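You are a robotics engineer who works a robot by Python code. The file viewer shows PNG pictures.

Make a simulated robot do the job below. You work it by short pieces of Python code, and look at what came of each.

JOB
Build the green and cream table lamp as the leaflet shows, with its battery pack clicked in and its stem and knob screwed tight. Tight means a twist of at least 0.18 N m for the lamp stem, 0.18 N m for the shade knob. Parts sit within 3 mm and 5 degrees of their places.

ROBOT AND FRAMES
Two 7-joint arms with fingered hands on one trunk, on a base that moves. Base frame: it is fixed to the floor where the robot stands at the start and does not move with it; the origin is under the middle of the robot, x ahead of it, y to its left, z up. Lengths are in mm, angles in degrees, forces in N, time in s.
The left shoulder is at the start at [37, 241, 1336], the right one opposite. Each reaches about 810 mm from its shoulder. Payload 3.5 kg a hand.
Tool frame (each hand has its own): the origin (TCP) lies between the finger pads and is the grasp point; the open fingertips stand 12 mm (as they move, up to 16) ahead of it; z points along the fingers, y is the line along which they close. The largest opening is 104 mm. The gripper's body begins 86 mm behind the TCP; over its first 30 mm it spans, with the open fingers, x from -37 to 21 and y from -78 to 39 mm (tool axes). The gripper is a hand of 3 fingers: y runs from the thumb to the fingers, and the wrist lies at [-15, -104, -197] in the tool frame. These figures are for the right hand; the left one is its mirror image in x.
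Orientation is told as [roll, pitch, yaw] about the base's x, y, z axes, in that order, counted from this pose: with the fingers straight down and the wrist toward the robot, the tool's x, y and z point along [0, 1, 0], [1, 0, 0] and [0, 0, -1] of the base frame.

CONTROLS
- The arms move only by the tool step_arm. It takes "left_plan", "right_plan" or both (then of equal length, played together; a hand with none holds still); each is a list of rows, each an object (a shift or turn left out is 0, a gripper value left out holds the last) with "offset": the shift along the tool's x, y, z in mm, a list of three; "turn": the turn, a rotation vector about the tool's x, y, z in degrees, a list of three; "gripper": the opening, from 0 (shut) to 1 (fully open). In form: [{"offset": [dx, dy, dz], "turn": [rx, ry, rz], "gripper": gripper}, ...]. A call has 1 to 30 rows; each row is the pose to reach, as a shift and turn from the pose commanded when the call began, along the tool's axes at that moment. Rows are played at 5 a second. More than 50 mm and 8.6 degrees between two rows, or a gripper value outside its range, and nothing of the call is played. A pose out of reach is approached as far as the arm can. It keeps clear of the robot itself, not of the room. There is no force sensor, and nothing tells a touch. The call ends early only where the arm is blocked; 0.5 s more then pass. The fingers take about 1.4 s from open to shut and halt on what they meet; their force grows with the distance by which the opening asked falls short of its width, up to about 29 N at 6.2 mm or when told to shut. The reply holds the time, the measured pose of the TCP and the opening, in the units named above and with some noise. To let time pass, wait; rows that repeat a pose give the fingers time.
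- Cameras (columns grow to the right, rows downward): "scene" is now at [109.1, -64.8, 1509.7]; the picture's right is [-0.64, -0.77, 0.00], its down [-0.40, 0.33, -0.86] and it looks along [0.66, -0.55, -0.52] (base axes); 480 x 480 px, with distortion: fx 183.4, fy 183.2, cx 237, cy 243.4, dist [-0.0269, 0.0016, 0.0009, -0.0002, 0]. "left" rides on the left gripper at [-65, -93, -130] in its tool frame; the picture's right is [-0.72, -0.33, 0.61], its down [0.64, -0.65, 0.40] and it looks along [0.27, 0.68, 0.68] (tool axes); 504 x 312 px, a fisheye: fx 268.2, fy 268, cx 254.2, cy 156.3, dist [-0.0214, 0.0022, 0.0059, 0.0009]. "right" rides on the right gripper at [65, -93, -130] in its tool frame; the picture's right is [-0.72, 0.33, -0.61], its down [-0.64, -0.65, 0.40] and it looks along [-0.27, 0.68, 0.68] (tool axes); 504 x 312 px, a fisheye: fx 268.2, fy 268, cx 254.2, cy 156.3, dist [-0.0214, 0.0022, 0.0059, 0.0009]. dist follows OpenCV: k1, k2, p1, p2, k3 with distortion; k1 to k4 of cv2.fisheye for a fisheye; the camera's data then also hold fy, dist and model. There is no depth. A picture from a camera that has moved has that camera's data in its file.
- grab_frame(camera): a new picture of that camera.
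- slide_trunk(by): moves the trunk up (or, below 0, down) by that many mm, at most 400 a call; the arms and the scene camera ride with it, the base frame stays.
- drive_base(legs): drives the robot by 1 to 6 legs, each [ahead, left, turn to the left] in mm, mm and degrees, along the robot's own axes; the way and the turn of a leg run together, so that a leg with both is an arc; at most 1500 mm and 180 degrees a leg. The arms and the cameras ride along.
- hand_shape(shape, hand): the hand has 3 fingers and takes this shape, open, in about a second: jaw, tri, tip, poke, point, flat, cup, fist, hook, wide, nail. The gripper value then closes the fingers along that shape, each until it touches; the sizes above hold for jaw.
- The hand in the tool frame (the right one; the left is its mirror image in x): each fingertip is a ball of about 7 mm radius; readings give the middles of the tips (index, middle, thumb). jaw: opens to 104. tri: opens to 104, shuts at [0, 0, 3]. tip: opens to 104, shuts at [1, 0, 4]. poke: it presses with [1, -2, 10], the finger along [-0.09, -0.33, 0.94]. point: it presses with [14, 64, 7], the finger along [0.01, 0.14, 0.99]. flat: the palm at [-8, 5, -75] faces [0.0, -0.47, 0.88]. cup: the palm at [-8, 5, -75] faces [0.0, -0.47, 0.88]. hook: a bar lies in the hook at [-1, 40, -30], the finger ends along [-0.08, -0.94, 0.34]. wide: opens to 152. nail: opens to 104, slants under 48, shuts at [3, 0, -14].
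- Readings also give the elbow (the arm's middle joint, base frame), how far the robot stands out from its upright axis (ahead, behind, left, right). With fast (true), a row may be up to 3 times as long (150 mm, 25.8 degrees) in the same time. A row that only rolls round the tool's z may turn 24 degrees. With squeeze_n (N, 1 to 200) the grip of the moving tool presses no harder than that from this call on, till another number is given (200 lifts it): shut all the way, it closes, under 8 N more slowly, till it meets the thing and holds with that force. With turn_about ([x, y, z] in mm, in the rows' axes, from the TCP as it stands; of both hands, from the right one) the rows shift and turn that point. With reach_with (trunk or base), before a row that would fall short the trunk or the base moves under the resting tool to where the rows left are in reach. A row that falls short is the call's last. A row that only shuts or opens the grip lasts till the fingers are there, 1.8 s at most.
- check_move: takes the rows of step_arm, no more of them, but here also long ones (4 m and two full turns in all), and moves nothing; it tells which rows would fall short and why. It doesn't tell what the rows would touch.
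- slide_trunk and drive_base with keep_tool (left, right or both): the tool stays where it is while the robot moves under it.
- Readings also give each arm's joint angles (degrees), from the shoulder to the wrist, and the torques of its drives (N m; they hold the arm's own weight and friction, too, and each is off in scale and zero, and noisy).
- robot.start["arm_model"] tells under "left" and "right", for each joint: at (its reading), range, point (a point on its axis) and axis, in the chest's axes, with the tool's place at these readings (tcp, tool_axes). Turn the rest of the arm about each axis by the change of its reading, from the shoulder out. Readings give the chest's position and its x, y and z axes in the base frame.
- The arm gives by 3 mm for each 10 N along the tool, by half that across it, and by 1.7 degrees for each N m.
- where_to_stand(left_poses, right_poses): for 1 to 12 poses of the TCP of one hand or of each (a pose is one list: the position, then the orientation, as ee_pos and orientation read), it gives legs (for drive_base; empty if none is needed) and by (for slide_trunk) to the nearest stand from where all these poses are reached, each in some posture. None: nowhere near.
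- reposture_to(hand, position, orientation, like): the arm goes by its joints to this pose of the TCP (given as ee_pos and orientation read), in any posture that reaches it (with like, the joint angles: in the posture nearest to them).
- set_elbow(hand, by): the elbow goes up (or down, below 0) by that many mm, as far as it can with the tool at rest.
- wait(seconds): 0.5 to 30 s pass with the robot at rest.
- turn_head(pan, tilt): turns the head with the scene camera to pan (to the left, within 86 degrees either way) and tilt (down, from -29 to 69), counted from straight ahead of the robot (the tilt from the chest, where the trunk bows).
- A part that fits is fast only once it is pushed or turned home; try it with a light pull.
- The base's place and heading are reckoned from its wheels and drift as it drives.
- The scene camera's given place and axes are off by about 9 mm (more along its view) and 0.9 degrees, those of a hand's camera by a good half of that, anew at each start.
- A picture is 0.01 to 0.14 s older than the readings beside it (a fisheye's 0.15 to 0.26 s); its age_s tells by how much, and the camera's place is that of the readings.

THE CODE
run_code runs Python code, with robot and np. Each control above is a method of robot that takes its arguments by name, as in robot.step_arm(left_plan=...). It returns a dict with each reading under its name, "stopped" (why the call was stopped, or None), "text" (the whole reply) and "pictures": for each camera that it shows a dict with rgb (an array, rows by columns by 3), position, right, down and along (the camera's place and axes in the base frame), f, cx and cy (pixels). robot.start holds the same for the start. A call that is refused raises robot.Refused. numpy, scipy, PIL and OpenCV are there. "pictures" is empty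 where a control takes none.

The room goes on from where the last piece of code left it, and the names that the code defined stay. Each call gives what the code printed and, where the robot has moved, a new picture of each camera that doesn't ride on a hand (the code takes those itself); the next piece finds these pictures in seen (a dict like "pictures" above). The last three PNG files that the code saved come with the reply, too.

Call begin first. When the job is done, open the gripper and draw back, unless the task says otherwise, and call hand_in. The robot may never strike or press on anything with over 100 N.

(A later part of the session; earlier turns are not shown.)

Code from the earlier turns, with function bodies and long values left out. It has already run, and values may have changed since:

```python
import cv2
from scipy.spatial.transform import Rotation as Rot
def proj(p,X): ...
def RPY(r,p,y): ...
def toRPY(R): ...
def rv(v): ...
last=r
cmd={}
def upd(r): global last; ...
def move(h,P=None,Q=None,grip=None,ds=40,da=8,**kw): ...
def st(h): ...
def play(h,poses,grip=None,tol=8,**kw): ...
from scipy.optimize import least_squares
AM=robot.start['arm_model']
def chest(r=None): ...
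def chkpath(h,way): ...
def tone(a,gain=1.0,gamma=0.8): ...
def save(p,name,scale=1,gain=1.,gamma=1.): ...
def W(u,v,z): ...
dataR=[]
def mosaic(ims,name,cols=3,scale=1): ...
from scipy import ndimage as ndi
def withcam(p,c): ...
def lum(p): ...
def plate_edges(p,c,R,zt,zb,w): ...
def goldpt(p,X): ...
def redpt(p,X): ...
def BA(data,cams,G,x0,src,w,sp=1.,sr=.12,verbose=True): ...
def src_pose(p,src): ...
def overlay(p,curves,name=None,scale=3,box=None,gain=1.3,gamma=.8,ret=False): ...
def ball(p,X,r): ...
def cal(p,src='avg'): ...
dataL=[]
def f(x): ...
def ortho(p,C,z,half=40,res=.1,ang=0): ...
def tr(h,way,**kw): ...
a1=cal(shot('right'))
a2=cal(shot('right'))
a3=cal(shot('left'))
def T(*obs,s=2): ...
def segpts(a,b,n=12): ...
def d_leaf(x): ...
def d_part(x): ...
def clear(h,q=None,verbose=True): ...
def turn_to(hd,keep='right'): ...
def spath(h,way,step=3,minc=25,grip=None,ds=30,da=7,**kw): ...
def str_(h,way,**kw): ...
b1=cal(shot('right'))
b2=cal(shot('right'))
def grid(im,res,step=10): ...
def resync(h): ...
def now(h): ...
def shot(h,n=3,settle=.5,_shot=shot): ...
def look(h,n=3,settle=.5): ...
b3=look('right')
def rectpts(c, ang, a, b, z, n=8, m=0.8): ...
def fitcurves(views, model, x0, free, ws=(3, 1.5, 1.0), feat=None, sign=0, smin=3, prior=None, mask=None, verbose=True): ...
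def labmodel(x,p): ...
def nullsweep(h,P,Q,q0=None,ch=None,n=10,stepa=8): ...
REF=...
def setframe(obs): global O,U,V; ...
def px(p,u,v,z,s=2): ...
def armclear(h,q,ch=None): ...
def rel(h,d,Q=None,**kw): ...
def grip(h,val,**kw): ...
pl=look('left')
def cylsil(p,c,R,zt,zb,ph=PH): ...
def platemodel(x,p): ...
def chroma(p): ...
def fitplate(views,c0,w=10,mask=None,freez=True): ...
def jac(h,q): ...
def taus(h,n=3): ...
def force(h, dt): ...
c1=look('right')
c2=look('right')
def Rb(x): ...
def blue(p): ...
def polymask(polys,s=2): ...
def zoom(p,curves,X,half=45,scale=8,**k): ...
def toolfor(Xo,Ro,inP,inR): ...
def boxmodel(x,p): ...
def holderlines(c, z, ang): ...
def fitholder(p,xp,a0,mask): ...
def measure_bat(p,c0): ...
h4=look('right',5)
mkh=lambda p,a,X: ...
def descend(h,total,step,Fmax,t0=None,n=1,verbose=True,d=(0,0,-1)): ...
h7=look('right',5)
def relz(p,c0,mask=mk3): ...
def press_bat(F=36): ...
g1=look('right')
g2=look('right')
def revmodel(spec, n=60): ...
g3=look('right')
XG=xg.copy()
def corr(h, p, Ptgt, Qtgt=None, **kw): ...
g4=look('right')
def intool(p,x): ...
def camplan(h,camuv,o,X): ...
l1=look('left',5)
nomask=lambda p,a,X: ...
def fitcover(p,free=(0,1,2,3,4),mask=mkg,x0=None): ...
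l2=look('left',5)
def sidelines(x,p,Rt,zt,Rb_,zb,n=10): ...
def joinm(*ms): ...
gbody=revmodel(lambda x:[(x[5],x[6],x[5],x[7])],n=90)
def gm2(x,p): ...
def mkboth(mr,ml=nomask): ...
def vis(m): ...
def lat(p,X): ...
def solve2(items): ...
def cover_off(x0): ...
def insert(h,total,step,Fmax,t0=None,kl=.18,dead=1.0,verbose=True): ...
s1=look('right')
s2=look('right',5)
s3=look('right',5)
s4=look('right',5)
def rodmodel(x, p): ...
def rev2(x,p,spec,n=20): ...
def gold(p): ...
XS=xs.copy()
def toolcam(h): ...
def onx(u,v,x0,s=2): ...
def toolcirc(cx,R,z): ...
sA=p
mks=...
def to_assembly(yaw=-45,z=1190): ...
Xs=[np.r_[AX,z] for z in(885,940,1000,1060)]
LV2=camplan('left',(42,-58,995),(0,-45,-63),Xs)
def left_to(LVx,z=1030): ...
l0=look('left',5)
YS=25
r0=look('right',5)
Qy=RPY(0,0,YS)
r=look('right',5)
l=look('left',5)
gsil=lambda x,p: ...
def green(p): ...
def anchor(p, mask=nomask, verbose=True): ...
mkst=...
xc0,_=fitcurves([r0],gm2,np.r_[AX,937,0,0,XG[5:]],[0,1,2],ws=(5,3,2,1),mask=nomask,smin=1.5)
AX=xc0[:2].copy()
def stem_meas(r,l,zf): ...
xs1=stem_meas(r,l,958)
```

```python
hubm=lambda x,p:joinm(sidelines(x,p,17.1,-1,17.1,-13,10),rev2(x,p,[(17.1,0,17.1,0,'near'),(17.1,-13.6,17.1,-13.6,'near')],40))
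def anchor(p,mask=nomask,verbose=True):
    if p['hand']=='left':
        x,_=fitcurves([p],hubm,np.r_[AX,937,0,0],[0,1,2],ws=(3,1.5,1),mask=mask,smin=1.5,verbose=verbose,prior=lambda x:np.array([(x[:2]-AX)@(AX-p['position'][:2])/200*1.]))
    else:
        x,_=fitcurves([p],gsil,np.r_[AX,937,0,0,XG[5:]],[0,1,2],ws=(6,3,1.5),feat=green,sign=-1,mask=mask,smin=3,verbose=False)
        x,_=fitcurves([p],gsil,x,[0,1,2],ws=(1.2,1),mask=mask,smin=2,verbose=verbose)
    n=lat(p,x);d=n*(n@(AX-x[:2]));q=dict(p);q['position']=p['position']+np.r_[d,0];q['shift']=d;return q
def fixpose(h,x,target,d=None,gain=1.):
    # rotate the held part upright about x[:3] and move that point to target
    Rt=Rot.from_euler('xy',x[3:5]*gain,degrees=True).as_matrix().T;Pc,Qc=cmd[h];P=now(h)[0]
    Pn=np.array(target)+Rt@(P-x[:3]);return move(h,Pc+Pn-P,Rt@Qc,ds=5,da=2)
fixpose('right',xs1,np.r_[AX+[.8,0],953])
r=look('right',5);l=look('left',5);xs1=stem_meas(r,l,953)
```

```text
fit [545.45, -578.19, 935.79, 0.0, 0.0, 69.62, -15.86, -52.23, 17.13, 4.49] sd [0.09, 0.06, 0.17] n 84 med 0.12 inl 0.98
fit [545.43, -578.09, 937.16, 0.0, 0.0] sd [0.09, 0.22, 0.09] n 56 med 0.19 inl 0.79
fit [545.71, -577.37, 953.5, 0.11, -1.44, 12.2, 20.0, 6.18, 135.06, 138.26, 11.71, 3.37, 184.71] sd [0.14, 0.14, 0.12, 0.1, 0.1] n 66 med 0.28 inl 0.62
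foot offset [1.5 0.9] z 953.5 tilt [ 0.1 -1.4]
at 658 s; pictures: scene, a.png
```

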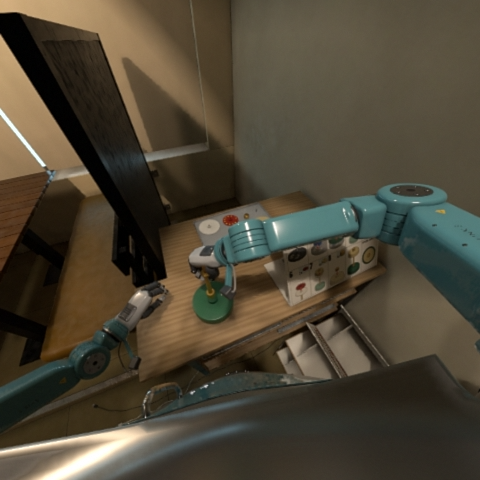

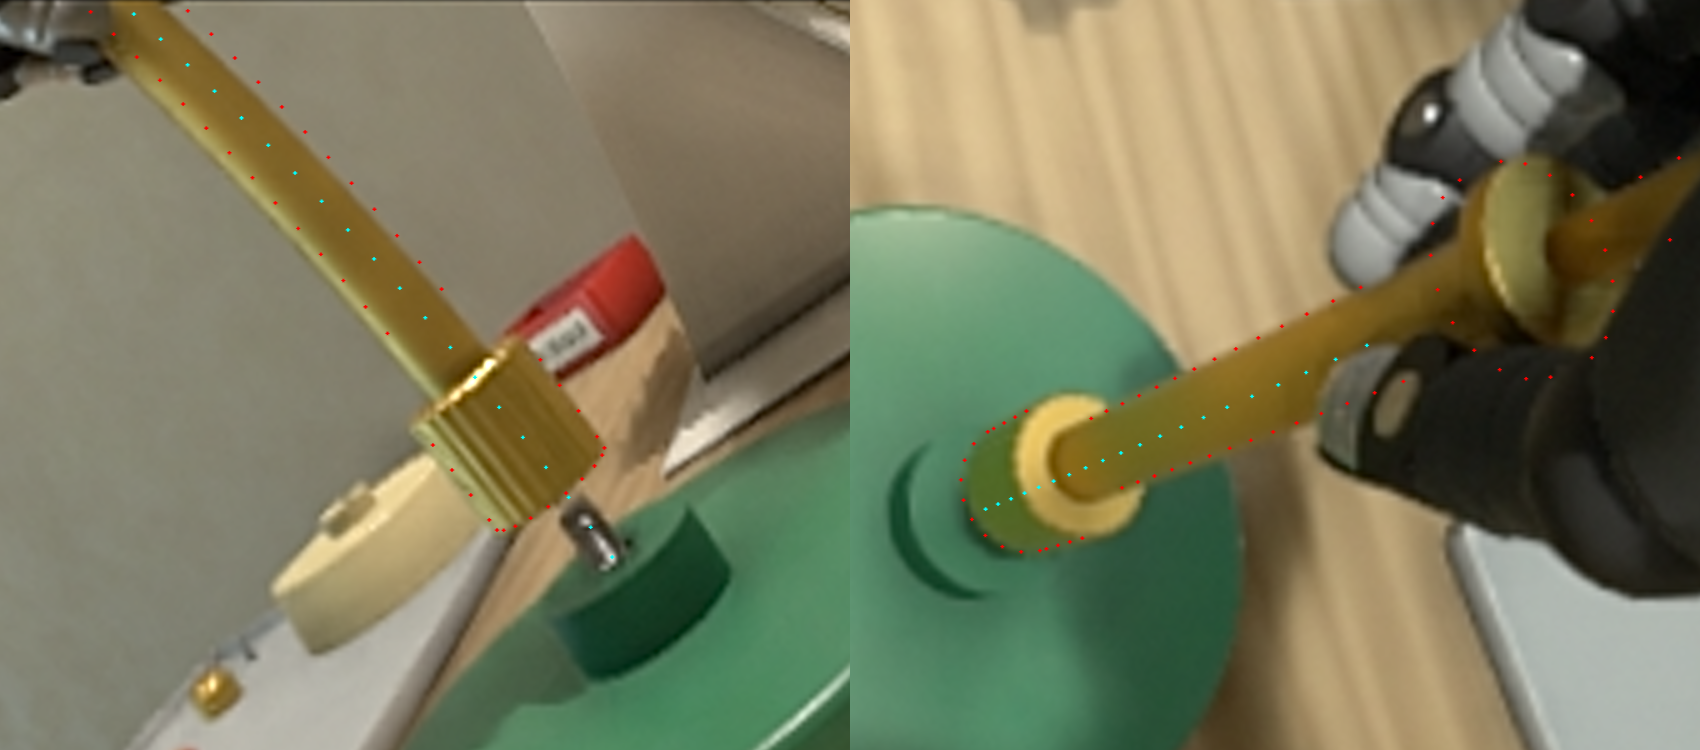

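```python
def sideimg(p,z0,z1,half=22,res=.15,C=None):
    C=AX if C is None else C
    n=lat(p,C);s=np.arange(-half,half+res/2,res);z=np.arange(z1,z0,-res);S_,Z=np.meshgrid(s,z)
    X=np.c_[C[0]-S_.ravel()*n[0],C[1]-S_.ravel()*n[1],Z.ravel()]
    m=proj(p,X).reshape(S_.shape+(2,)).astype(np.float32)
    return cv2.remap(p['rgb'].astype(np.float32),m[...,0],m[...,1],cv2.INTER_CUBIC),s,z
def sideshow(ps,z0,z1,lines=(0,),name='a.png',half=22,res=.15,gain=1.6):
    ims=[]
    for p in ps:
        im,s,z=sideimg(p,z0,z1,half,res);im=tone(im,gain,.8).copy()
        for L in lines:
            for sg in(1,-1): im[::5,np.argmin(abs(s-sg*L))]=(0,255,255) if L else (255,0,0)
        for zz in range(int(z0//10+1)*10,int(z1),10):
            k=np.argmin(abs(z-zz));im[k,:10]=255;cv2.putText(im,str(zz),(12,k+4),cv2.FONT_HERSHEY_SIMPLEX,.4,(255,255,255),1)
        ims.append(im);print('image right =',-lat(p,AX).round(2))
    mosaic(ims,name,len(ims))
ra=anchor(r,mkst);la=anchor(l)
sideshow([la,ra],915,1060,(0,6,12,17.1),half=26,res=.14)
```

```text
fit [545.45, -578.19, 935.79, 0.0, 0.0, 69.62, -15.86, -52.23, 17.13, 4.49] sd [0.09, 0.06, 0.17] n 84 med 0.12 inl 0.98
fit [545.43, -578.09, 937.16, 0.0, 0.0] sd [0.09, 0.22, 0.09] n 56 med 0.19 inl 0.79
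image right = [-1.  -0.2]
image right = [-0.1 -1. ]
at 658 s; pictures: a.png
```

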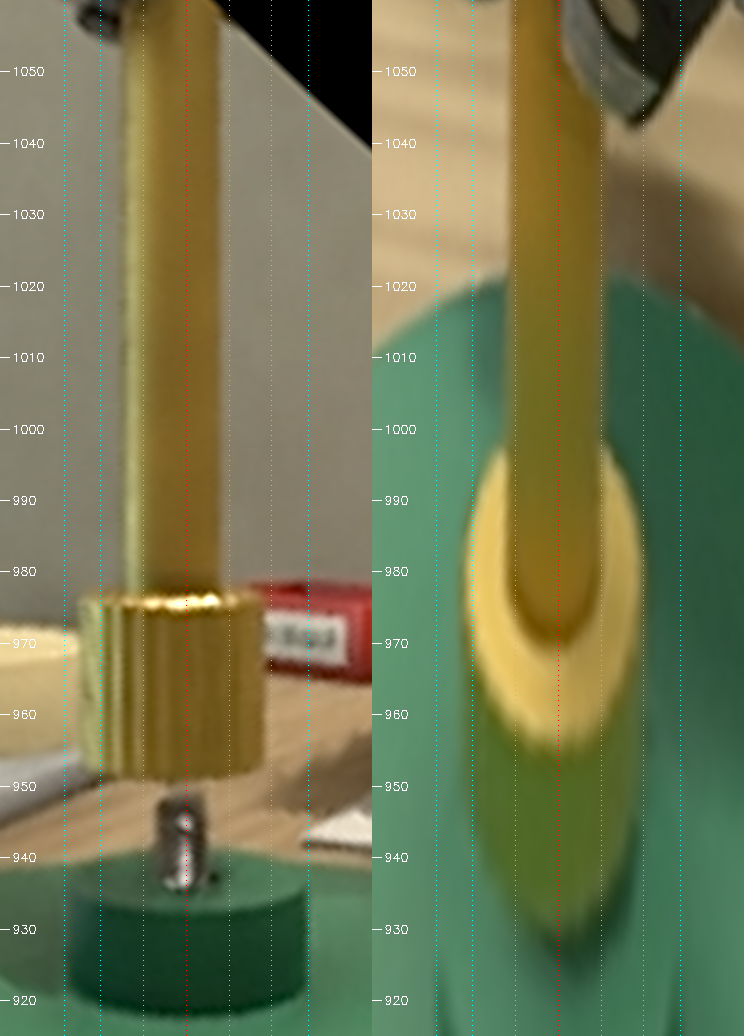

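```python
rel('right',[-1.4,-.45,-2])
r=look('right',4);l=look('left',4);ra=anchor(r,mkst);la=anchor(l)
sideshow([la,ra],915,1010,(0,4,13,17.1),half=26,res=.1,name='a.png')
```

```text
fit [545.46, -578.82, 936.5, 0.0, 0.0, 69.62, -15.86, -52.23, 17.13, 4.49] sd [0.08, 0.05, 0.17] n 91 med 0.11 inl 0.95
fit [545.36, -578.14, 937.17, 0.0, 0.0] sd [0.11, 0.25, 0.1] n 58 med 0.2 inl 0.78
image right = [-1.  -0.2]
image right = [-0.1 -1. ]
at 660 s; pictures: scene, a.png
```

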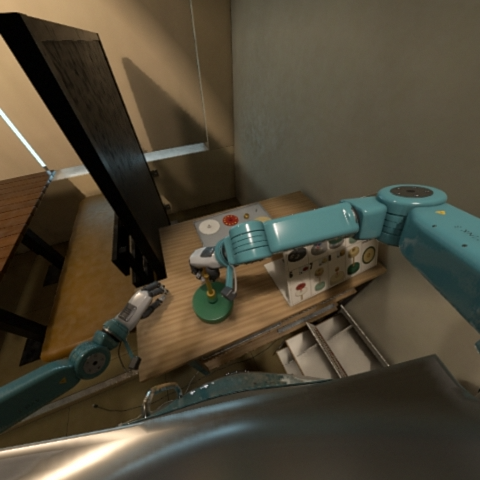

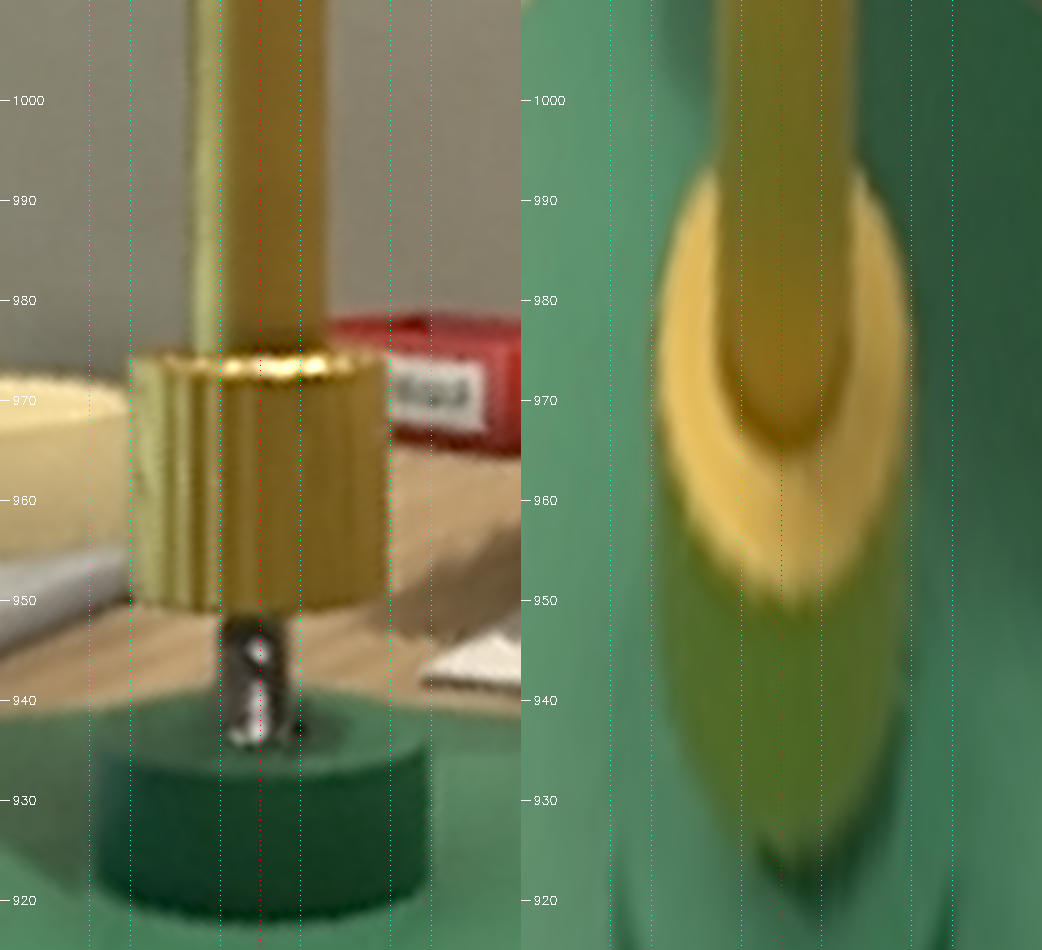

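```python
rel('right',[.3,0,0]);t0=taus('right')
insert('right',14,1,2.5,t0,dead=1.2)
r=look('right',4);l=look('left',4);ra=anchor(r,mkst,False);la=dict(l,position=la['position'])
LSH=la['position']-l['position']
sideshow([la,ra],915,1010,(0,4,13,17.1),half=26,res=.1,name='a.png')
```

```text
moved 1.0 cmd [ 542.8 -582.3 1064.6] pos [ 543.6 -580.4 1064.5] F [ 0.  -0.1 -0. ] t7 0.01
moved 2.0 cmd [ 542.8 -582.3 1063.6] pos [ 544.6 -581.1 1063.5] F [ 0.  -0.1  0. ] t7 -0.00
moved 3.0 cmd [ 542.8 -582.3 1062.6] pos [ 544.  -580.3 1063.2] F [ 0.2 -0.  -0.1] t7 -0.01
moved 4.0 cmd [ 542.8 -582.3 1061.6] pos [ 544.3 -581.  1061.7] F [ 0.2  0.  -0.2] t7 -0.00
moved 5.0 cmd [ 542.8 -582.3 1060.6] pos [ 544.4 -580.8 1061.4] F [-1.4 -1.   1.8] t7 -0.02
moved 6.0 cmd [ 542.5 -582.5 1059.6] pos [ 543.7 -581.3 1059.9] F [ 0.4  0.2 -0.5] t7 -0.00
moved 7.0 cmd [ 542.5 -582.5 1058.6] pos [ 544.5 -580.7 1059. ] F [ 0.2  0.  -0.2] t7 0.01
moved 8.0 cmd [ 542.5 -582.5 1057.6] pos [ 543.9 -580.9 1057.4] F [ 1.3  2.1 -0.5] t7 -0.09
moved 9.0 cmd [ 542.7 -582.1 1056.6] pos [ 544.  -580.6 1057. ] F [0.5 0.8 1.1] t7 -0.04
moved 10.0 cmd [ 542.7 -582.1 1055.6] pos [ 544.4 -580.4 1057. ] F [0.4 0.  3.8] t7 -0.04
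image right = [-1.  -0.2]
image right = [-0.1 -1. ]
at 673 s; pictures: scene, a.png
```

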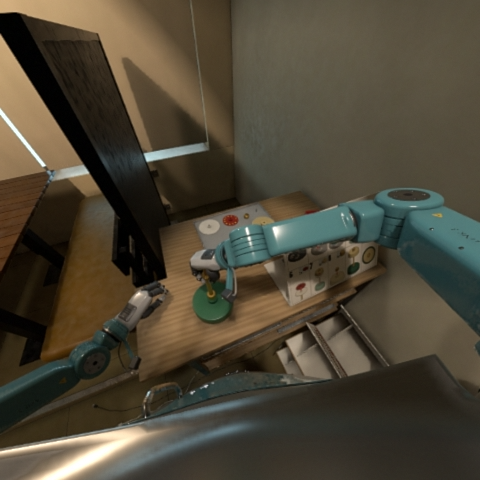

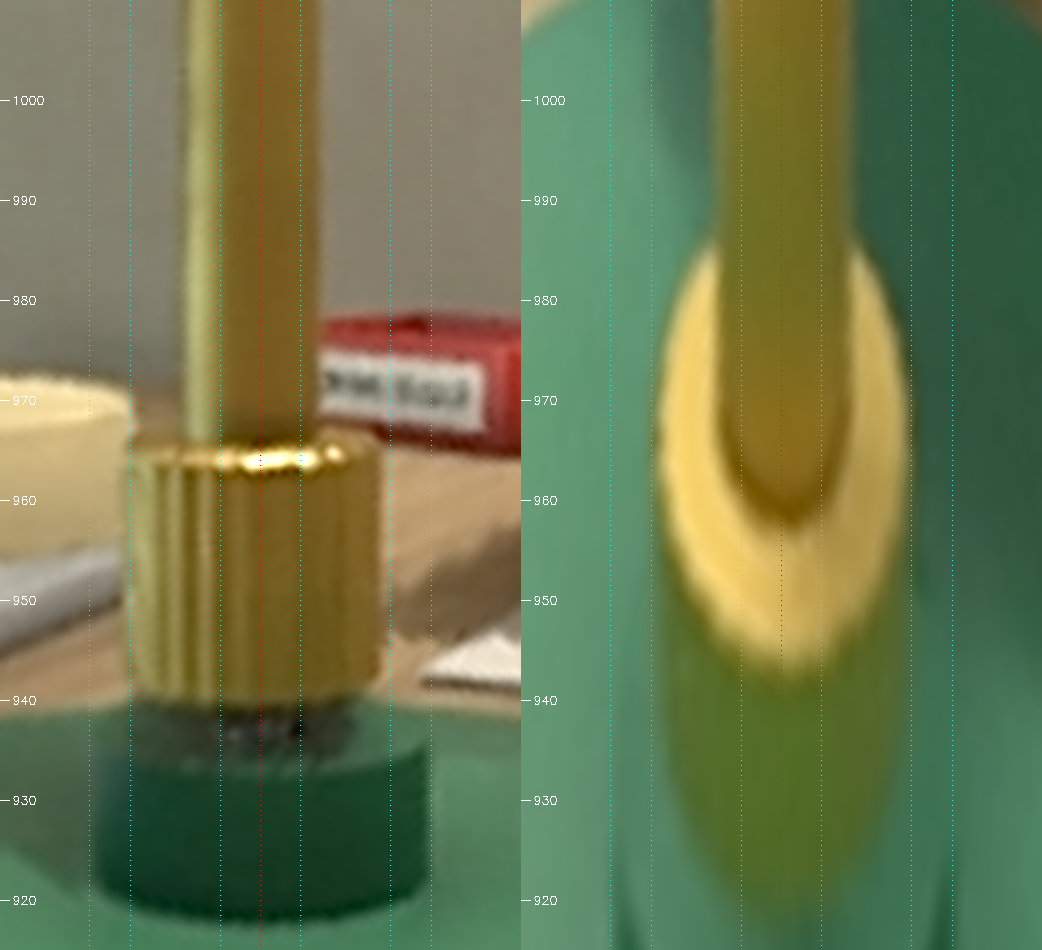

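```python
def linkframes(h,q,ch):
    m=AM[h];c,C=ch;R=np.eye(3);Rs=[];ax=[]
    for i in range(7):
        a=np.array(m['axis'][i]);a=a/np.linalg.norm(a);ax.append(C@R@a);R=R@rv(a*(q[i]-m['at'][i]));Rs.append(C@R)
    return np.array(ax),Rs
def regress(h,q,ch):
    ax,Rs=linkframes(h,q,ch);Y=np.zeros((7,21))
    for j in range(7):
        for k in range(j,7): Y[j,3*k:3*k+3]=np.cross([0,0,1.],ax[j])@Rs[k]
    return Y
FREE={'right':[(p['q'],p['chest'],p['tau']) for p in dataR+[a1,a2,b1,b2,b3,c1,c2,h4,h7,g1,g2,g3,g4,s1,s2,s3,s4,sA]],'left':[(p['q'],p['chest'],p['tau']) for p in dataL+[a3,pl,l1,l2,l0]]}
SIG=np.array([.08,.06,.06,.05,.02,.015,.01]);GM={}
def fitgrav(h):
    Ys=np.array([regress(h,q,ch) for q,ch,t in FREE[h]]);Ts=np.array([t for q,ch,t in FREE[h]])
    f=lambda x:np.r_[((Ys@x[:21]*(1+x[21:28])+x[28:]-Ts)/SIG).ravel(),x[:21]/20,x[21:28]/.04,x[28:]/.5]
    s=least_squares(f,np.zeros(35),loss='soft_l1',f_scale=2);GM[h]=s.x;R_=(Ys@s.x[:21]*(1+s.x[21:28])+s.x[28:]-Ts)
    print(h,len(Ts),'res',np.round(R_.std(0),3).tolist(),'scale',np.round(s.x[21:28],3).tolist(),'zero',np.round(s.x[28:],2).tolist())
fitgrav('right');fitgrav('left')
def dtau(h,r=None):
    r=r or last;x=GM[h];return (np.array(r[h+'_joint torques'])-regress(h,np.array(r[h+'_joint angles']),chest(r))@x[:21]*(1+x[21:28])-x[28:])/(1+x[21:28])
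def wrench(h,n=2,full=False):
    d=np.mean([dtau(h,upd(robot.wait(seconds=.5))) for _ in range(n)],0);J=jac(h,np.array(last[h+'_joint angles']))
    # force, and moments with a weak prior on the tilting ones
    A=np.r_[J.T/SIG[:,None],np.diag([0,0,0,1/.06,1/.06,0])];w=-np.linalg.lstsq(A,np.r_[d/SIG,np.zeros(6)],rcond=None)[0]
    return w
np.set_printoptions(precision=2)
print(wrench('right',3));print(wrench('left',3))
```

```text
right 31 res [0.189, 0.32, 0.047, 0.114, 0.019, 0.019, 0.021] scale [0.032, -0.089, 0.035, 0.026, 0.012, -0.075, 0.004] zero [-0.64, 0.92, 0.27, 0.51, -0.06, -0.16, -0.07]
left 18 res [0.143, 0.26, 0.089, 0.065, 0.019, 0.016, 0.019] scale [-0.207, 0.016, 0.244, -0.145, 0.08, -0.078, -0.001] zero [0.31, -0.99, 0.61, 1.08, 0.02, -0.07, 0.23]
[ 0.08 -0.64  2.33  0.09 -0.06  0.04]
[-0.32 -0.58  0.15  0.13  0.02  0.19]
at 676 s; pictures: scene
```

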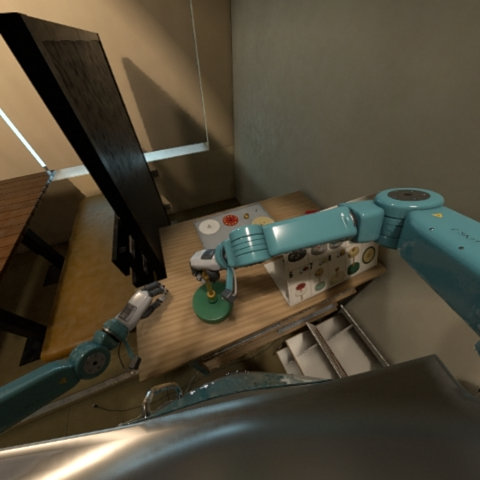

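```python
SIG=np.array([.19,.3,.06,.11,.02,.02,.02])
def yaw(h): return toRPY(cmd[h][1])[2]
def rot_about(h,ang,rvec,extra=(0,0,0),da=5):
    # turn the tool about the vertical through TCP+rvec (base axes); returns the new rvec
    P,Q=cmd[h];n=max(1,int(np.ceil(abs(ang)/da)));ps=[]
    for k in range(1,n+1):
        R=rv([0,0,ang*k/n]);ps.append((P+rvec-R@rvec+np.array(extra)*k/n,R@Q))
    play(h,ps,tol=15);return rv([0,0,ang])@rvec
def stroke(h,yaw_end,rvec,Fz=2.,Mmax=.3,step=10,verbose=True,M0=0):
    adj=np.zeros(3);log=[]
    while yaw(h)>yaw_end+.5:
        a=min(step,yaw(h)-yaw_end);rvec=rot_about(h,-a,rvec,adj);w=wrench(h,1)
        adj=np.r_[w[:2]*.13 if np.hypot(*w[:2])>.8 else np.zeros(2),np.clip((w[2]-Fz)*.25,-.6,.6)]
        log.append((yaw(h),*w,now(h)[0][2]))
        if verbose: print('yaw %.0f'%yaw(h),'pos',now(h)[0].round(1),'F',w[:3].round(1),'M',w[3:].round(2))
        if w[5]-M0>Mmax or np.hypot(*w[:2])>9: print('stop');break
    return rvec,np.array(log)
def lside(l,z0=915,z1=1010): return dict(l,position=l['position']+LSH)
LSH=la['position']-l['position'];LA=la
def lview(n=3):
    l=look('left',n,settle=0);return withcam(l,LA)
P,Q=r['pose'];rvec=np.r_[AX+[.9,0]-P[:2]+[0.8,-.5]*np.array([0,0]),0];print('rvec',rvec,Q.T@rvec)
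rvec=Q@np.array([0.2,1.0,0]);rvec[2]=0
v0=lview()
print(chkpath('right',[(cmd['right'][0],rv([0,0,-a])@cmd['right'][1]) for a in(40,80,115)]))
rvec,log=stroke('right',-85,rvec)
v1=lview();sideshow([v0,v1],915,1010,(0,13,17.1),half=26,res=.1);st('right');print(last['right_fingertips'])
```

```text
rvec [0.89 2.23 0.  ] [1.65 1.74 0.07]
every row is in reach
yaw 15 pos [ 543.9 -580.2 1056.8] F [-2.   1.6  0.8] M [0.02 0.01 0.02]
yaw 5 pos [ 542.4 -579.9 1056. ] F [1.1 2.8 1.9] M [0.03 0.   0.04]
yaw -5 pos [ 542.8 -579.1 1055.8] F [-0.2  1.6  2.4] M [ 0.03 -0.01  0.04]
yaw -15 pos [ 542.7 -578.4 1055.8] F [-1.5  2.4  0.5] M [0.03 0.01 0.04]
yaw -25 pos [ 542.6 -578.1 1055.6] F [0.1 1.4 2.5] M [ 0.01 -0.01  0.03]
yaw -35 pos [ 542.4 -577.8 1055.6] F [ 1.7  2.7 -0.1] M [0.02 0.   0.06]
yaw -45 pos [ 542.7 -577.3 1055.2] F [0.8 1.3 2.7] M [0.02 0.01 0.04]
yaw -55 pos [ 542.6 -576.4 1056.3] F [1.5 3.2 1. ] M [ 0.   -0.01  0.03]
yaw -65 pos [ 542.5 -578.1 1056.8] F [-1.1  2.2  0.5] M [-0.    0.04 -0.05]
yaw -75 pos [ 544.4 -576.9 1057.5] F [0.3 1.1 2.7] M [0.   0.   0.05]
yaw -85 pos [ 544.6 -576.2 1056.1] F [0.7 0.8 2.7] M [-0.   -0.01  0.03]
image right = [-0.99 -0.17]
image right = [-0.99 -0.17]
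right pos [ 544.  -576.1 1055.4] rpy [ -0.8  -2.6 -85.1] open 4.8 q [  78.2  -12.7 -101.5   81.6   60.1 -115.5  150.6] elbow [396.6, -708.8, 1303.6] t 689.6
[[8.5, 9.7, 4.6], [-9.3, 7.6, 4.7], [0.2, -9.7, 2.8]]
at 690 s; pictures: scene, a.png
```

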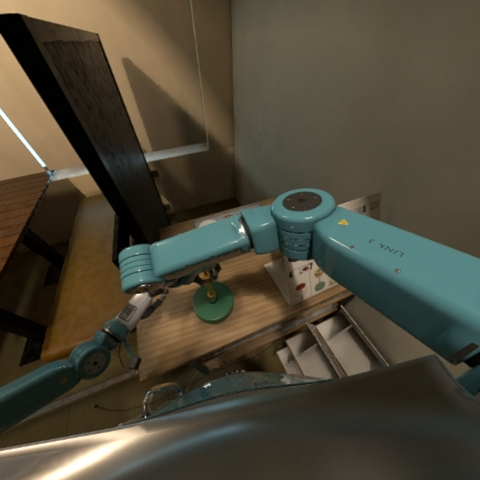

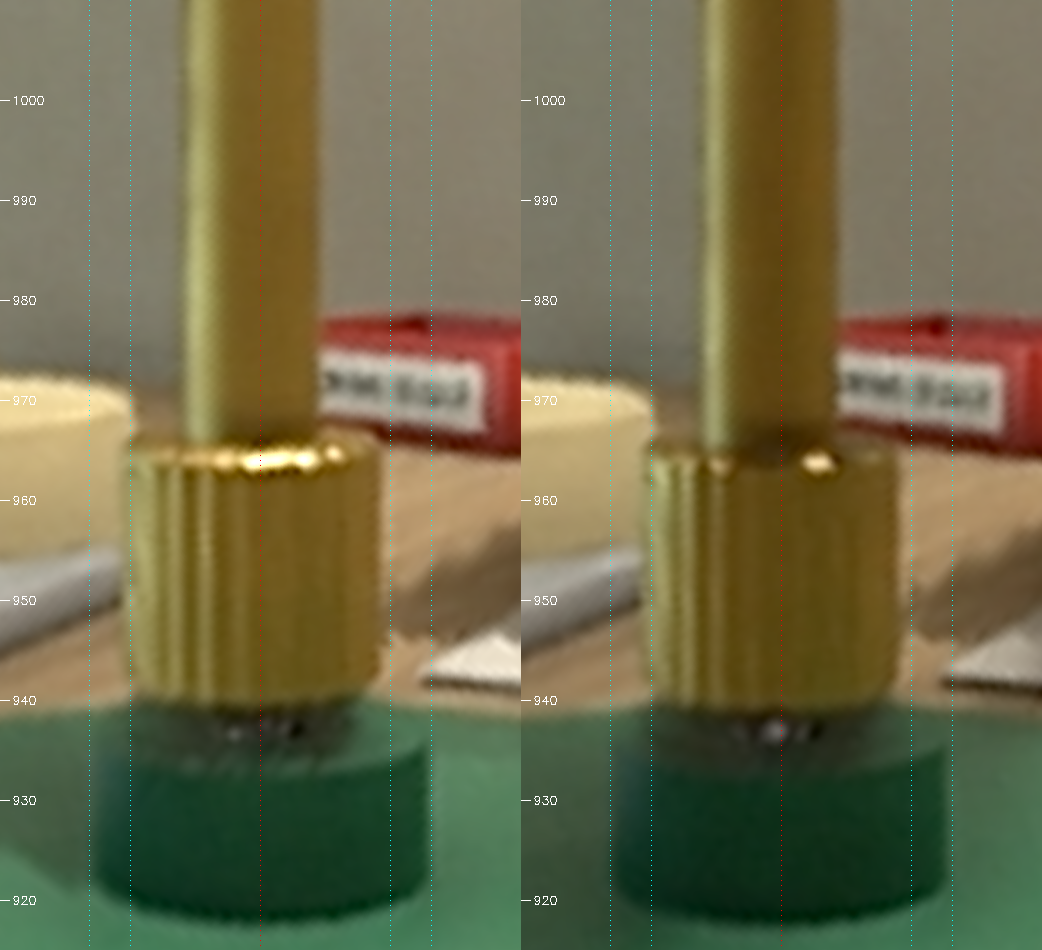

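```python
def footz(v,z0=925,z1=955):
    im,s,z=sideimg(v,z0,z1,8,.1);g=(im[...,0]-im[...,2]).mean(1);d=ndi.gaussian_filter1d(g,6,order=1);k=np.argmin(d[10:-10])+10;return round(z[k],2)
print(footz(v0),footz(v1))
AXS=AX+[.6,-.2];ZG=1055.5
def logfree(h):
    r=upd(robot.wait(seconds=.5));FREE[h].append((np.array(r[h+'_joint angles']),chest(r),np.array(r[h+'_joint torques'])))
def swing_back(y1,zg,ctr=(0,.8,0),opening=.3,log=False,axis=None):
    axis=AXS if axis is None else axis
    grip('right',opening);upd(robot.wait(seconds=.5));resync('right');y0=yaw('right');n=max(1,int(np.ceil((y1-y0)/26)))
    for k in range(1,n+1):
        Q=RPY(0,0,y0+(y1-y0)*k/n);move('right',np.r_[axis,zg]-Q@ctr,Q,da=6.6)
        if log: logfree('right')
    ps=[];
    p=look('right',1);corr('right',p,np.r_[axis,zg]-Q@ctr,Q)
    return Q@np.array(ctr,float)
rvec=swing_back(45,ZG,log=True);fitgrav('right');st('right');clear('right')
v2=lview();print(footz(v2),wrench('right'))
grip('right',0,squeeze_n=14);upd(robot.wait(seconds=.5));print(last['right_fingertips'],wrench('right'))
rvec,log=stroke('right',-85,rvec,Fz=1.)
v3=lview();print(footz(v3));sideshow([v2,v3],915,1010,(0,13,17.1),half=26,res=.1)
```

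```text
939.7 939.1
right opening 30.4 [[9.1, 23.2, 3.4], [-9.4, 22.7, 3.9], [-0.2, -22.5, 2.4]]
right 36 res [0.207, 0.322, 0.047, 0.111, 0.019, 0.02, 0.023] scale [0.036, -0.054, 0.041, 0.014, -0.003, -0.063, 0.006] zero [-0.19, 0.81, 0.12, 0.51, -0.06, -0.17, -0.06]
right pos [ 544.6 -578.2 1055.3] rpy [-0.2  0.2 44.8] open 30.1 q [  96.5   17.6 -120.2  105.7   66.5  -26.5   29.7] elbow [333.7, -858.6, 1383.7] t 700.9
right clear leaf arm/hand 122 151  partition arm/hand 262 136 tcp [ 140.14 -272.29 1055.08] elbow [   7.65 -596.06 1388.52] shoulder [-263.84 -462.   1378.49]
939.2 [-0.11  0.02  0.13 -0.03 -0.02 -0.01]
right opening 6.2 [[8.9, 7.9, 3.2], [-9.1, 10.2, 4.0], [-0.3, -10.6, 3.2]]
[[8.7, 6.9, 4.9], [-8.9, 9.5, 2.7], [1.6, -10.4, 2.8]] [-3.9  -0.29 -0.37 -0.02 -0.   -0.  ]
yaw 35 pos [ 544.  -578.  1054.3] F [-3.9  0.4 -0.4] M [-0.01 -0.01  0.  ]
yaw 25 pos [ 544.1 -578.4 1054.5] F [-3.   1.5 -1.6] M [ 0.01 -0.    0.01]
yaw 15 pos [ 542.8 -577.7 1054.4] F [-0.3  0.3  0.1] M [-0.03 -0.03 -0.02]
yaw 5 pos [ 542.7 -577.3 1054.3] F [ 0.2  0.6 -0.1] M [-0.04 -0.04 -0.01]
yaw -5 pos [ 544.  -576.5 1054.4] F [-0.4  0.2  0.4] M [-0.02 -0.01 -0.03]
yaw -15 pos [ 544.1 -576.1 1054.5] F [0.2 0.6 0. ] M [-0.03 -0.02 -0.03]
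yaw -25 pos [ 544.5 -576.  1054.6] F [ 2.   2.6 -0.5] M [ 0.01 -0.03  0.04]
yaw -35 pos [ 544.8 -575.6 1054. ] F [2.2 1.9 1.6] M [ 0.   -0.03  0.05]
yaw -45 pos [ 545.3 -575.7 1053.8] F [0.7 0.1 0.3] M [-0.04 -0.02 -0.03]
yaw -55 pos [ 545.8 -575.6 1054.2] F [3.9 0.7 2. ] M [-0.   -0.01  0.03]
yaw -65 pos [ 546.  -575.5 1054.1] F [ 1.9 -0.8  0.4] M [-0.04  0.01 -0.02]
yaw -75 pos [ 546.8 -576.2 1054.2] F [ 3.7 -0.9 -0.4] M [-0.   -0.02  0.05]
yaw -85 pos [ 547.6 -575.8 1054. ] F [2.8 0.9 2. ] M [-0.05 -0.07  0.06]
938.7
image right = [-0.99 -0.17]
image right = [-0.99 -0.17]
at 721 s; pictures: scene, a.png
```

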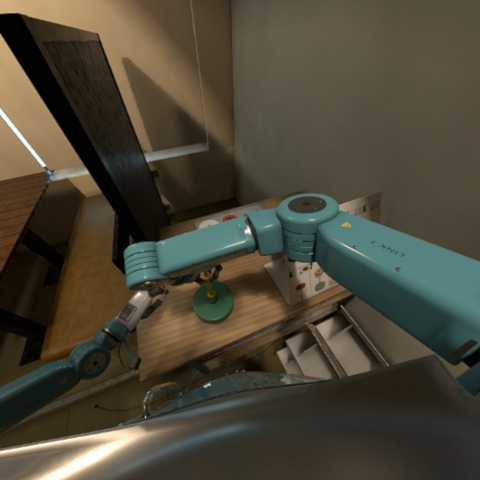

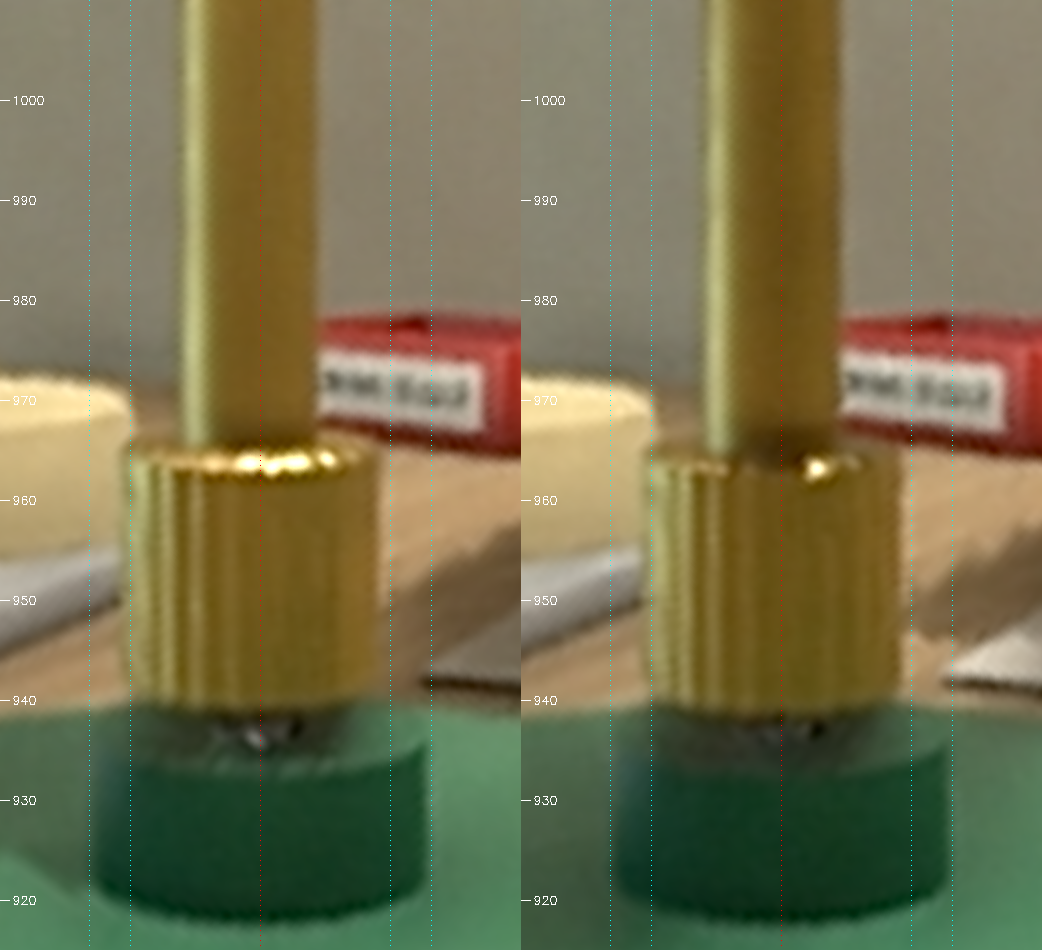

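```python
D=np.array([[35,544,-578,-3.9,.4],[25,544.1,-578.4,-3,1.5],[15,542.8,-577.7,-.3,.3],[5,542.7,-577.3,.2,.6],[-5,544,-576.5,-.4,.2],[-15,544.1,-576.1,.2,.6],[-25,544.5,-576,2,2.6],[-35,544.8,-575.6,2.2,1.9],[-45,545.3,-575.7,.7,.1],[-55,545.8,-575.6,3.9,.7],[-65,546,-575.5,1.9,-.8],[-75,546.8,-576.2,3.7,-.9],[-85,547.6,-575.8,2.8,.9]])
def fitaxis(D):
    f=lambda x:np.concatenate([d[1:3]+d[3:5]*.1+(RPY(0,0,d[0])@[x[2],x[3],0])[:2]-x[:2] for d in D])
    s=least_squares(f,np.r_[AXS,0,0]);print('axis, in tool',s.x,s.fun.std());return s.x
ax_=fitaxis(D)
def stroke(h,yaw_end,rvec,Fz=1.,Mmax=.3,step=13,verbose=True,M0=0):
    adj=np.zeros(3);log=[]
    while yaw(h)>yaw_end+.5:
        a=min(step,yaw(h)-yaw_end);rvec=rot_about(h,-a,rvec,adj,da=4.5);w=wrench(h,1)
        adj=np.r_[w[:2]*.15 if np.hypot(*w[:2])>.8 else np.zeros(2),np.clip((w[2]-Fz)*.2,-.5,.5)]
        P=now(h)[0];log.append((yaw(h),*P[:2],*w,P[2]))
        if verbose: print('yaw %.0f'%yaw(h),'pos',P.round(1),'F',w[:3].round(1),'M',w[3:].round(2))
        if w[5]-M0>Mmax or np.hypot(*w[:2])>9: print('stop');break
    return rvec,np.array(log)
def settle_side(h,n=3):
    for i in range(n):
        w=wrench(h,1)
        if np.hypot(*w[:2])<1.2: break
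        rel(h,np.r_[w[:2]*.2,0],tol=15)
    return w
AXS=ax_[:2].copy();logs=[]
def cycle(sq=14,Mmax=.14,y1=45,y0=-80,zg=None,verbose=False):
    global ZG
    rvec=swing_back(y1,ZG,ctr=(0,1.2,0));logfree('right')
    grip('right',0,squeeze_n=sq);w=settle_side('right');tips=last['right_fingertips']
    rvec,log=stroke('right',y0,rvec,Mmax=Mmax,verbose=verbose);logs.append(log)
    fz=footz(lview());print('foot',fz,'Fside max',np.hypot(log[:,3],log[:,4]).max().round(1),'Mz',log[:,8].round(2).tolist(),'tips',np.array(tips)[:,1])
    return log,fz
ZG=1055
for k in range(3):
    log,fz=cycle();ZG=1055+(fz-938.7)
    if log[-1,0]>-79: break
    fitaxis(log[:,:5])
```

```text
axis, in tool [ 546.08 -578.46   -1.67    2.42] 0.33527399300009875
right opening 30.1 [[8.8, 23.1, 3.5], [-9.5, 23.3, 3.9], [0.5, -24.2, 2.9]]
right opening 4.9 [[8.5, 6.8, 3.7], [-9.7, 10.0, 4.0], [0.1, -10.9, 3.3]]
foot 938.5 Fside max 4.0 Mz [-0.06, -0.07, 0.04, 0.03, 0.03, 0.03, 0.04, 0.06, 0.06, 0.06] tips [  5.9  10.1 -10.9]
axis, in tool [ 545.66 -578.19   -1.95    1.75] 0.31877691392982827
right opening 32.7 [[8.4, 23.3, 3.9], [-9.5, 22.5, 2.7], [-1.0, -24.2, 2.7]]
right opening 4.7 [[8.7, 8.3, 4.8], [-9.1, 9.3, 4.0], [0.1, -10.6, 2.9]]
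foot 937.9 Fside max 3.3 Mz [0.05, -0.05, -0.04, 0.01, -0.01, -0.03, 0.02, 0.04, -0.01, 0.01] tips [  8.3   8.9 -10.6]
axis, in tool [ 545.72 -578.27    0.08    1.16] 0.47229573727471535
right opening 30.5 [[8.7, 23.5, 4.4], [-9.6, 21.8, 3.6], [0.2, -22.3, 2.6]]
right opening 6.3 [[8.7, 5.0, 4.2], [-9.3, 9.7, 4.1], [-1.1, -11.5, 2.1]]
foot 937.4 Fside max 3.8 Mz [-0.05, -0.04, -0.0, 0.06, -0.0, 0.0, 0.05, 0.05, 0.06, 0.04] tips [  5.2   9.8 -11.5]
axis, in tool [ 546.01 -578.49   -1.57    1.41] 0.44009194664935386
at 807 s; pictures: scene
```

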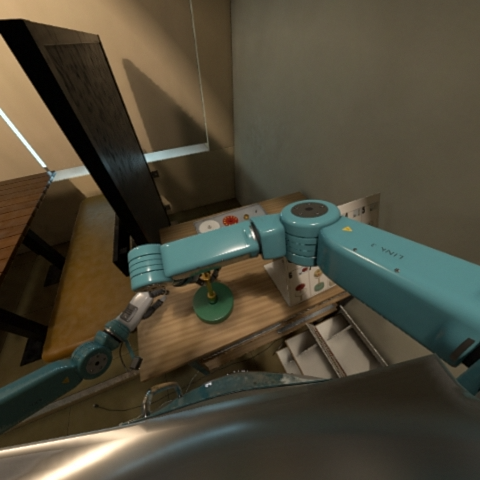

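```python
AXS=np.array([545.9,-578.4])
def cycle(sq=14,Mmax=.14,y1=45,y0=-80,verbose=False):
    swing_back(y1,ZG,ctr=(1.0,1.2,0));logfree('right');rvec=cmd['right'][1]@[-.2,1.5,0];rvec[2]=0
    grip('right',0,squeeze_n=sq);w=settle_side('right');tips=last['right_fingertips']
    rvec,log=stroke('right',y0,rvec,Mmax=Mmax,verbose=verbose);logs.append(log)
    fz=footz(lview());print('foot',fz,'Fside max',np.hypot(log[:,3],log[:,4]).max().round(1),'Mz',log[:,8].round(2).tolist(),'tips',np.array(tips)[:,1])
    return log,fz
for k in range(5):
    log,fz=cycle();ZG=1055+(fz-938.7)
    if log[-1,0]>-79: break
v4=lview();sideshow([v3,v4],915,1010,(0,13,17.1),half=26,res=.1)
```

```text
right opening 29.8 [[8.1, 22.7, 3.5], [-8.8, 22.8, 4.0], [-0.3, -23.8, 2.9]]
right opening 5.7 [[9.5, 9.2, 3.7], [-9.2, 8.6, 4.4], [0.6, -10.8, 2.6]]
foot 937.1 Fside max 2.6 Mz [-0.06, -0.06, -0.01, 0.03, -0.01, -0.01, -0.01, 0.03, -0.04, -0.02] tips [  7.6   8.6 -10.8]
right opening 28.1 [[8.8, 22.9, 3.4], [-8.2, 23.6, 4.5], [0.6, -24.1, 2.6]]
right opening 6.2 [[8.9, 9.4, 3.7], [-9.2, 10.0, 4.1], [-0.1, -11.1, 3.3]]
foot 936.7 Fside max 2.7 Mz [-0.03, -0.05, -0.04, 0.0, -0.04, -0.02, -0.06, -0.02, -0.02, 0.02] tips [  8.6  10.  -10. ]
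right opening 31.2 [[8.8, 23.4, 3.9], [-9.7, 22.8, 4.0], [-0.5, -23.0, 3.1]]
right opening 7.1 [[9.2, 9.7, 4.1], [-8.7, 10.5, 4.1], [0.6, -12.1, 2.5]]
foot 936.5 Fside max 3.3 Mz [-0.11, -0.02, -0.04, -0.01, 0.05, 0.01, 0.03, 0.02, -0.02, 0.03] tips [  9.7   9.  -11. ]
right opening 30.2 [[9.1, 22.0, 4.0], [-9.5, 21.7, 4.6], [0.5, -23.1, 3.3]]
right opening 7.9 [[8.4, 12.0, 3.7], [-9.1, 6.6, 4.0], [0.3, -10.6, 2.1]]
foot 936.0 Fside max 5.2 Mz [-0.04, 0.05, 0.01, 0.03, 0.03, 0.04, 0.03, 0.03, 0.03, 0.04] tips [ 11.9   3.6 -10.3]
right opening 32.2 [[8.7, 22.3, 3.6], [-9.8, 23.0, 4.0], [-0.3, -23.8, 2.6]]
right opening 6.4 [[9.2, 10.0, 4.1], [-9.1, 7.0, 3.5], [0.0, -11.9, 3.4]]
foot 935.6 Fside max 3.9 Mz [-0.08, 0.01, 0.02, 0.02, 0.04, 0.03, 0.03, 0.01, 0.01, -0.02] tips [ 10.    7.3 -11.4]
image right = [-0.99 -0.17]
image right = [-0.99 -0.17]
at 945 s; pictures: scene, a.png
```

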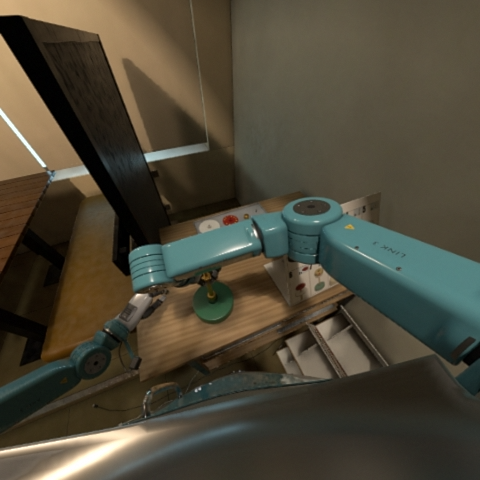

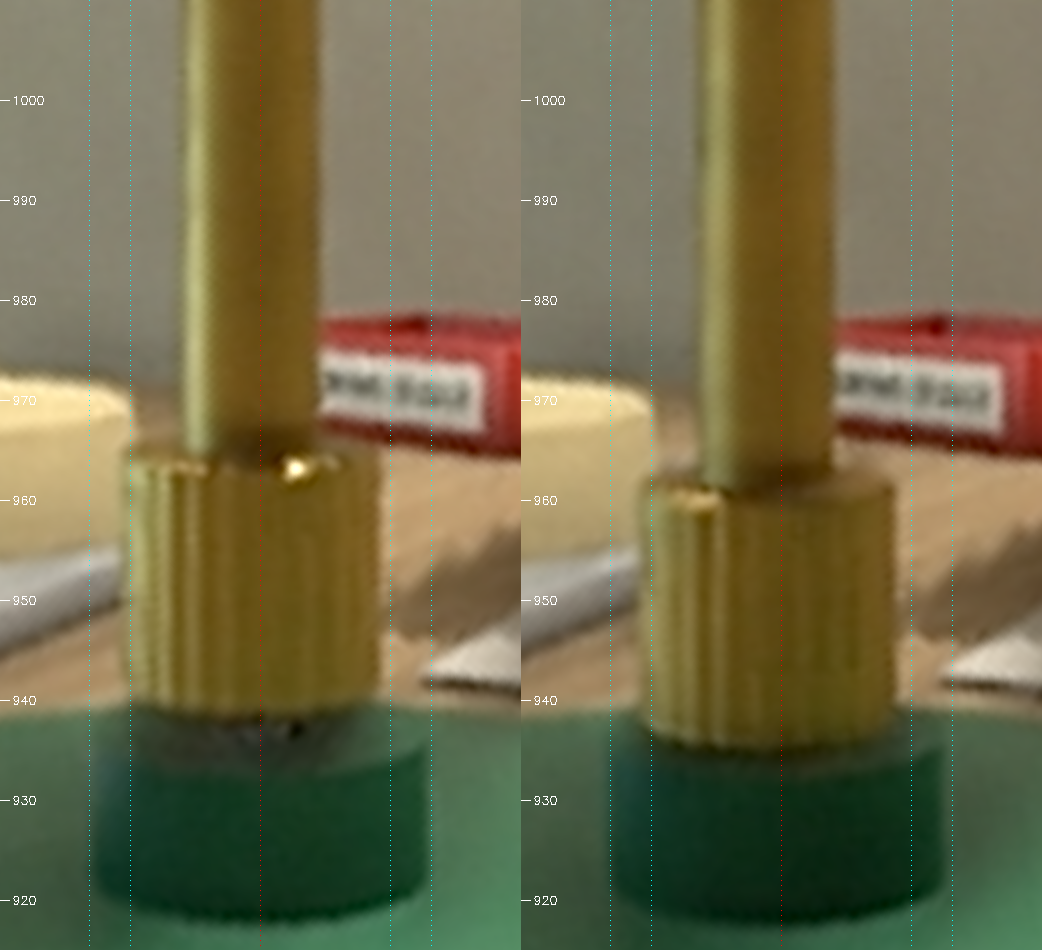

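```python
for k in range(6):
    fz0=fz;log,fz=cycle();ZG=1055+(fz-938.7)
    if log[-1,0]>-79 or log[-4:,8].mean()>.09: break
v5=lview();sideshow([v4,v5],915,1010,(0,13,17.1),half=26,res=.1);st('right')
```

```text
right opening 30.7 [[9.6, 23.8, 3.6], [-9.0, 22.7, 4.1], [0.2, -22.1, 3.2]]
right opening 6.2 [[9.0, 9.6, 3.9], [-8.2, 7.4, 2.7], [-0.2, -10.9, 3.5]]
foot 935.0 Fside max 3.3 Mz [-0.15, -0.05, -0.0, 0.02, 0.04, 0.01, 0.04, -0.01, 0.05, 0.04] tips [  9.6   7.4 -10.9]
right opening 28.7 [[9.8, 23.3, 4.7], [-8.7, 22.6, 5.1], [0.5, -23.1, 3.3]]
right opening 5.8 [[8.3, 9.8, 4.7], [-9.2, 9.5, 4.4], [-0.9, -9.3, 3.1]]
foot 934.7 Fside max 3.8 Mz [0.1, 0.01, 0.02, -0.02, 0.03, 0.04, 0.04, 0.03, 0.03, 0.05] tips [  9.8   9.5 -10.7]
right opening 29.0 [[9.1, 22.6, 3.5], [-9.0, 22.5, 3.6], [0.6, -22.4, 3.6]]
right opening 4.3 [[9.8, 8.9, 4.3], [-9.0, 7.3, 2.5], [0.3, -10.8, 3.1]]
foot 934.3 Fside max 3.9 Mz [-0.07, 0.04, -0.02, 0.02, 0.07, 0.06, 0.04, 0.12, 0.07, 0.04] tips [  8.9   7.3 -10.8]
right opening 32.6 [[8.5, 22.8, 3.4], [-8.2, 23.8, 4.0], [0.9, -23.7, 3.3]]
right opening 7.3 [[9.2, 9.6, 3.2], [-9.0, 5.1, 3.1], [-0.1, -12.2, 2.7]]
stop
foot 934.2 Fside max 4.9 Mz [-0.03, 0.02, 0.08, 0.15] tips [ 10.8   4.  -11.7]
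image right = [-0.99 -0.17]
image right = [-0.99 -0.17]
right pos [ 544.3 -582.1 1049.4] rpy [ 0.   0.2 -6.9] open 5.1 q [  81.7   13.9 -105.9  114.    35.4  -75.3   90.9] elbow [340.8, -838.5, 1312.3] t 1047.3
at 1047 s; pictures: scene, a.png
```

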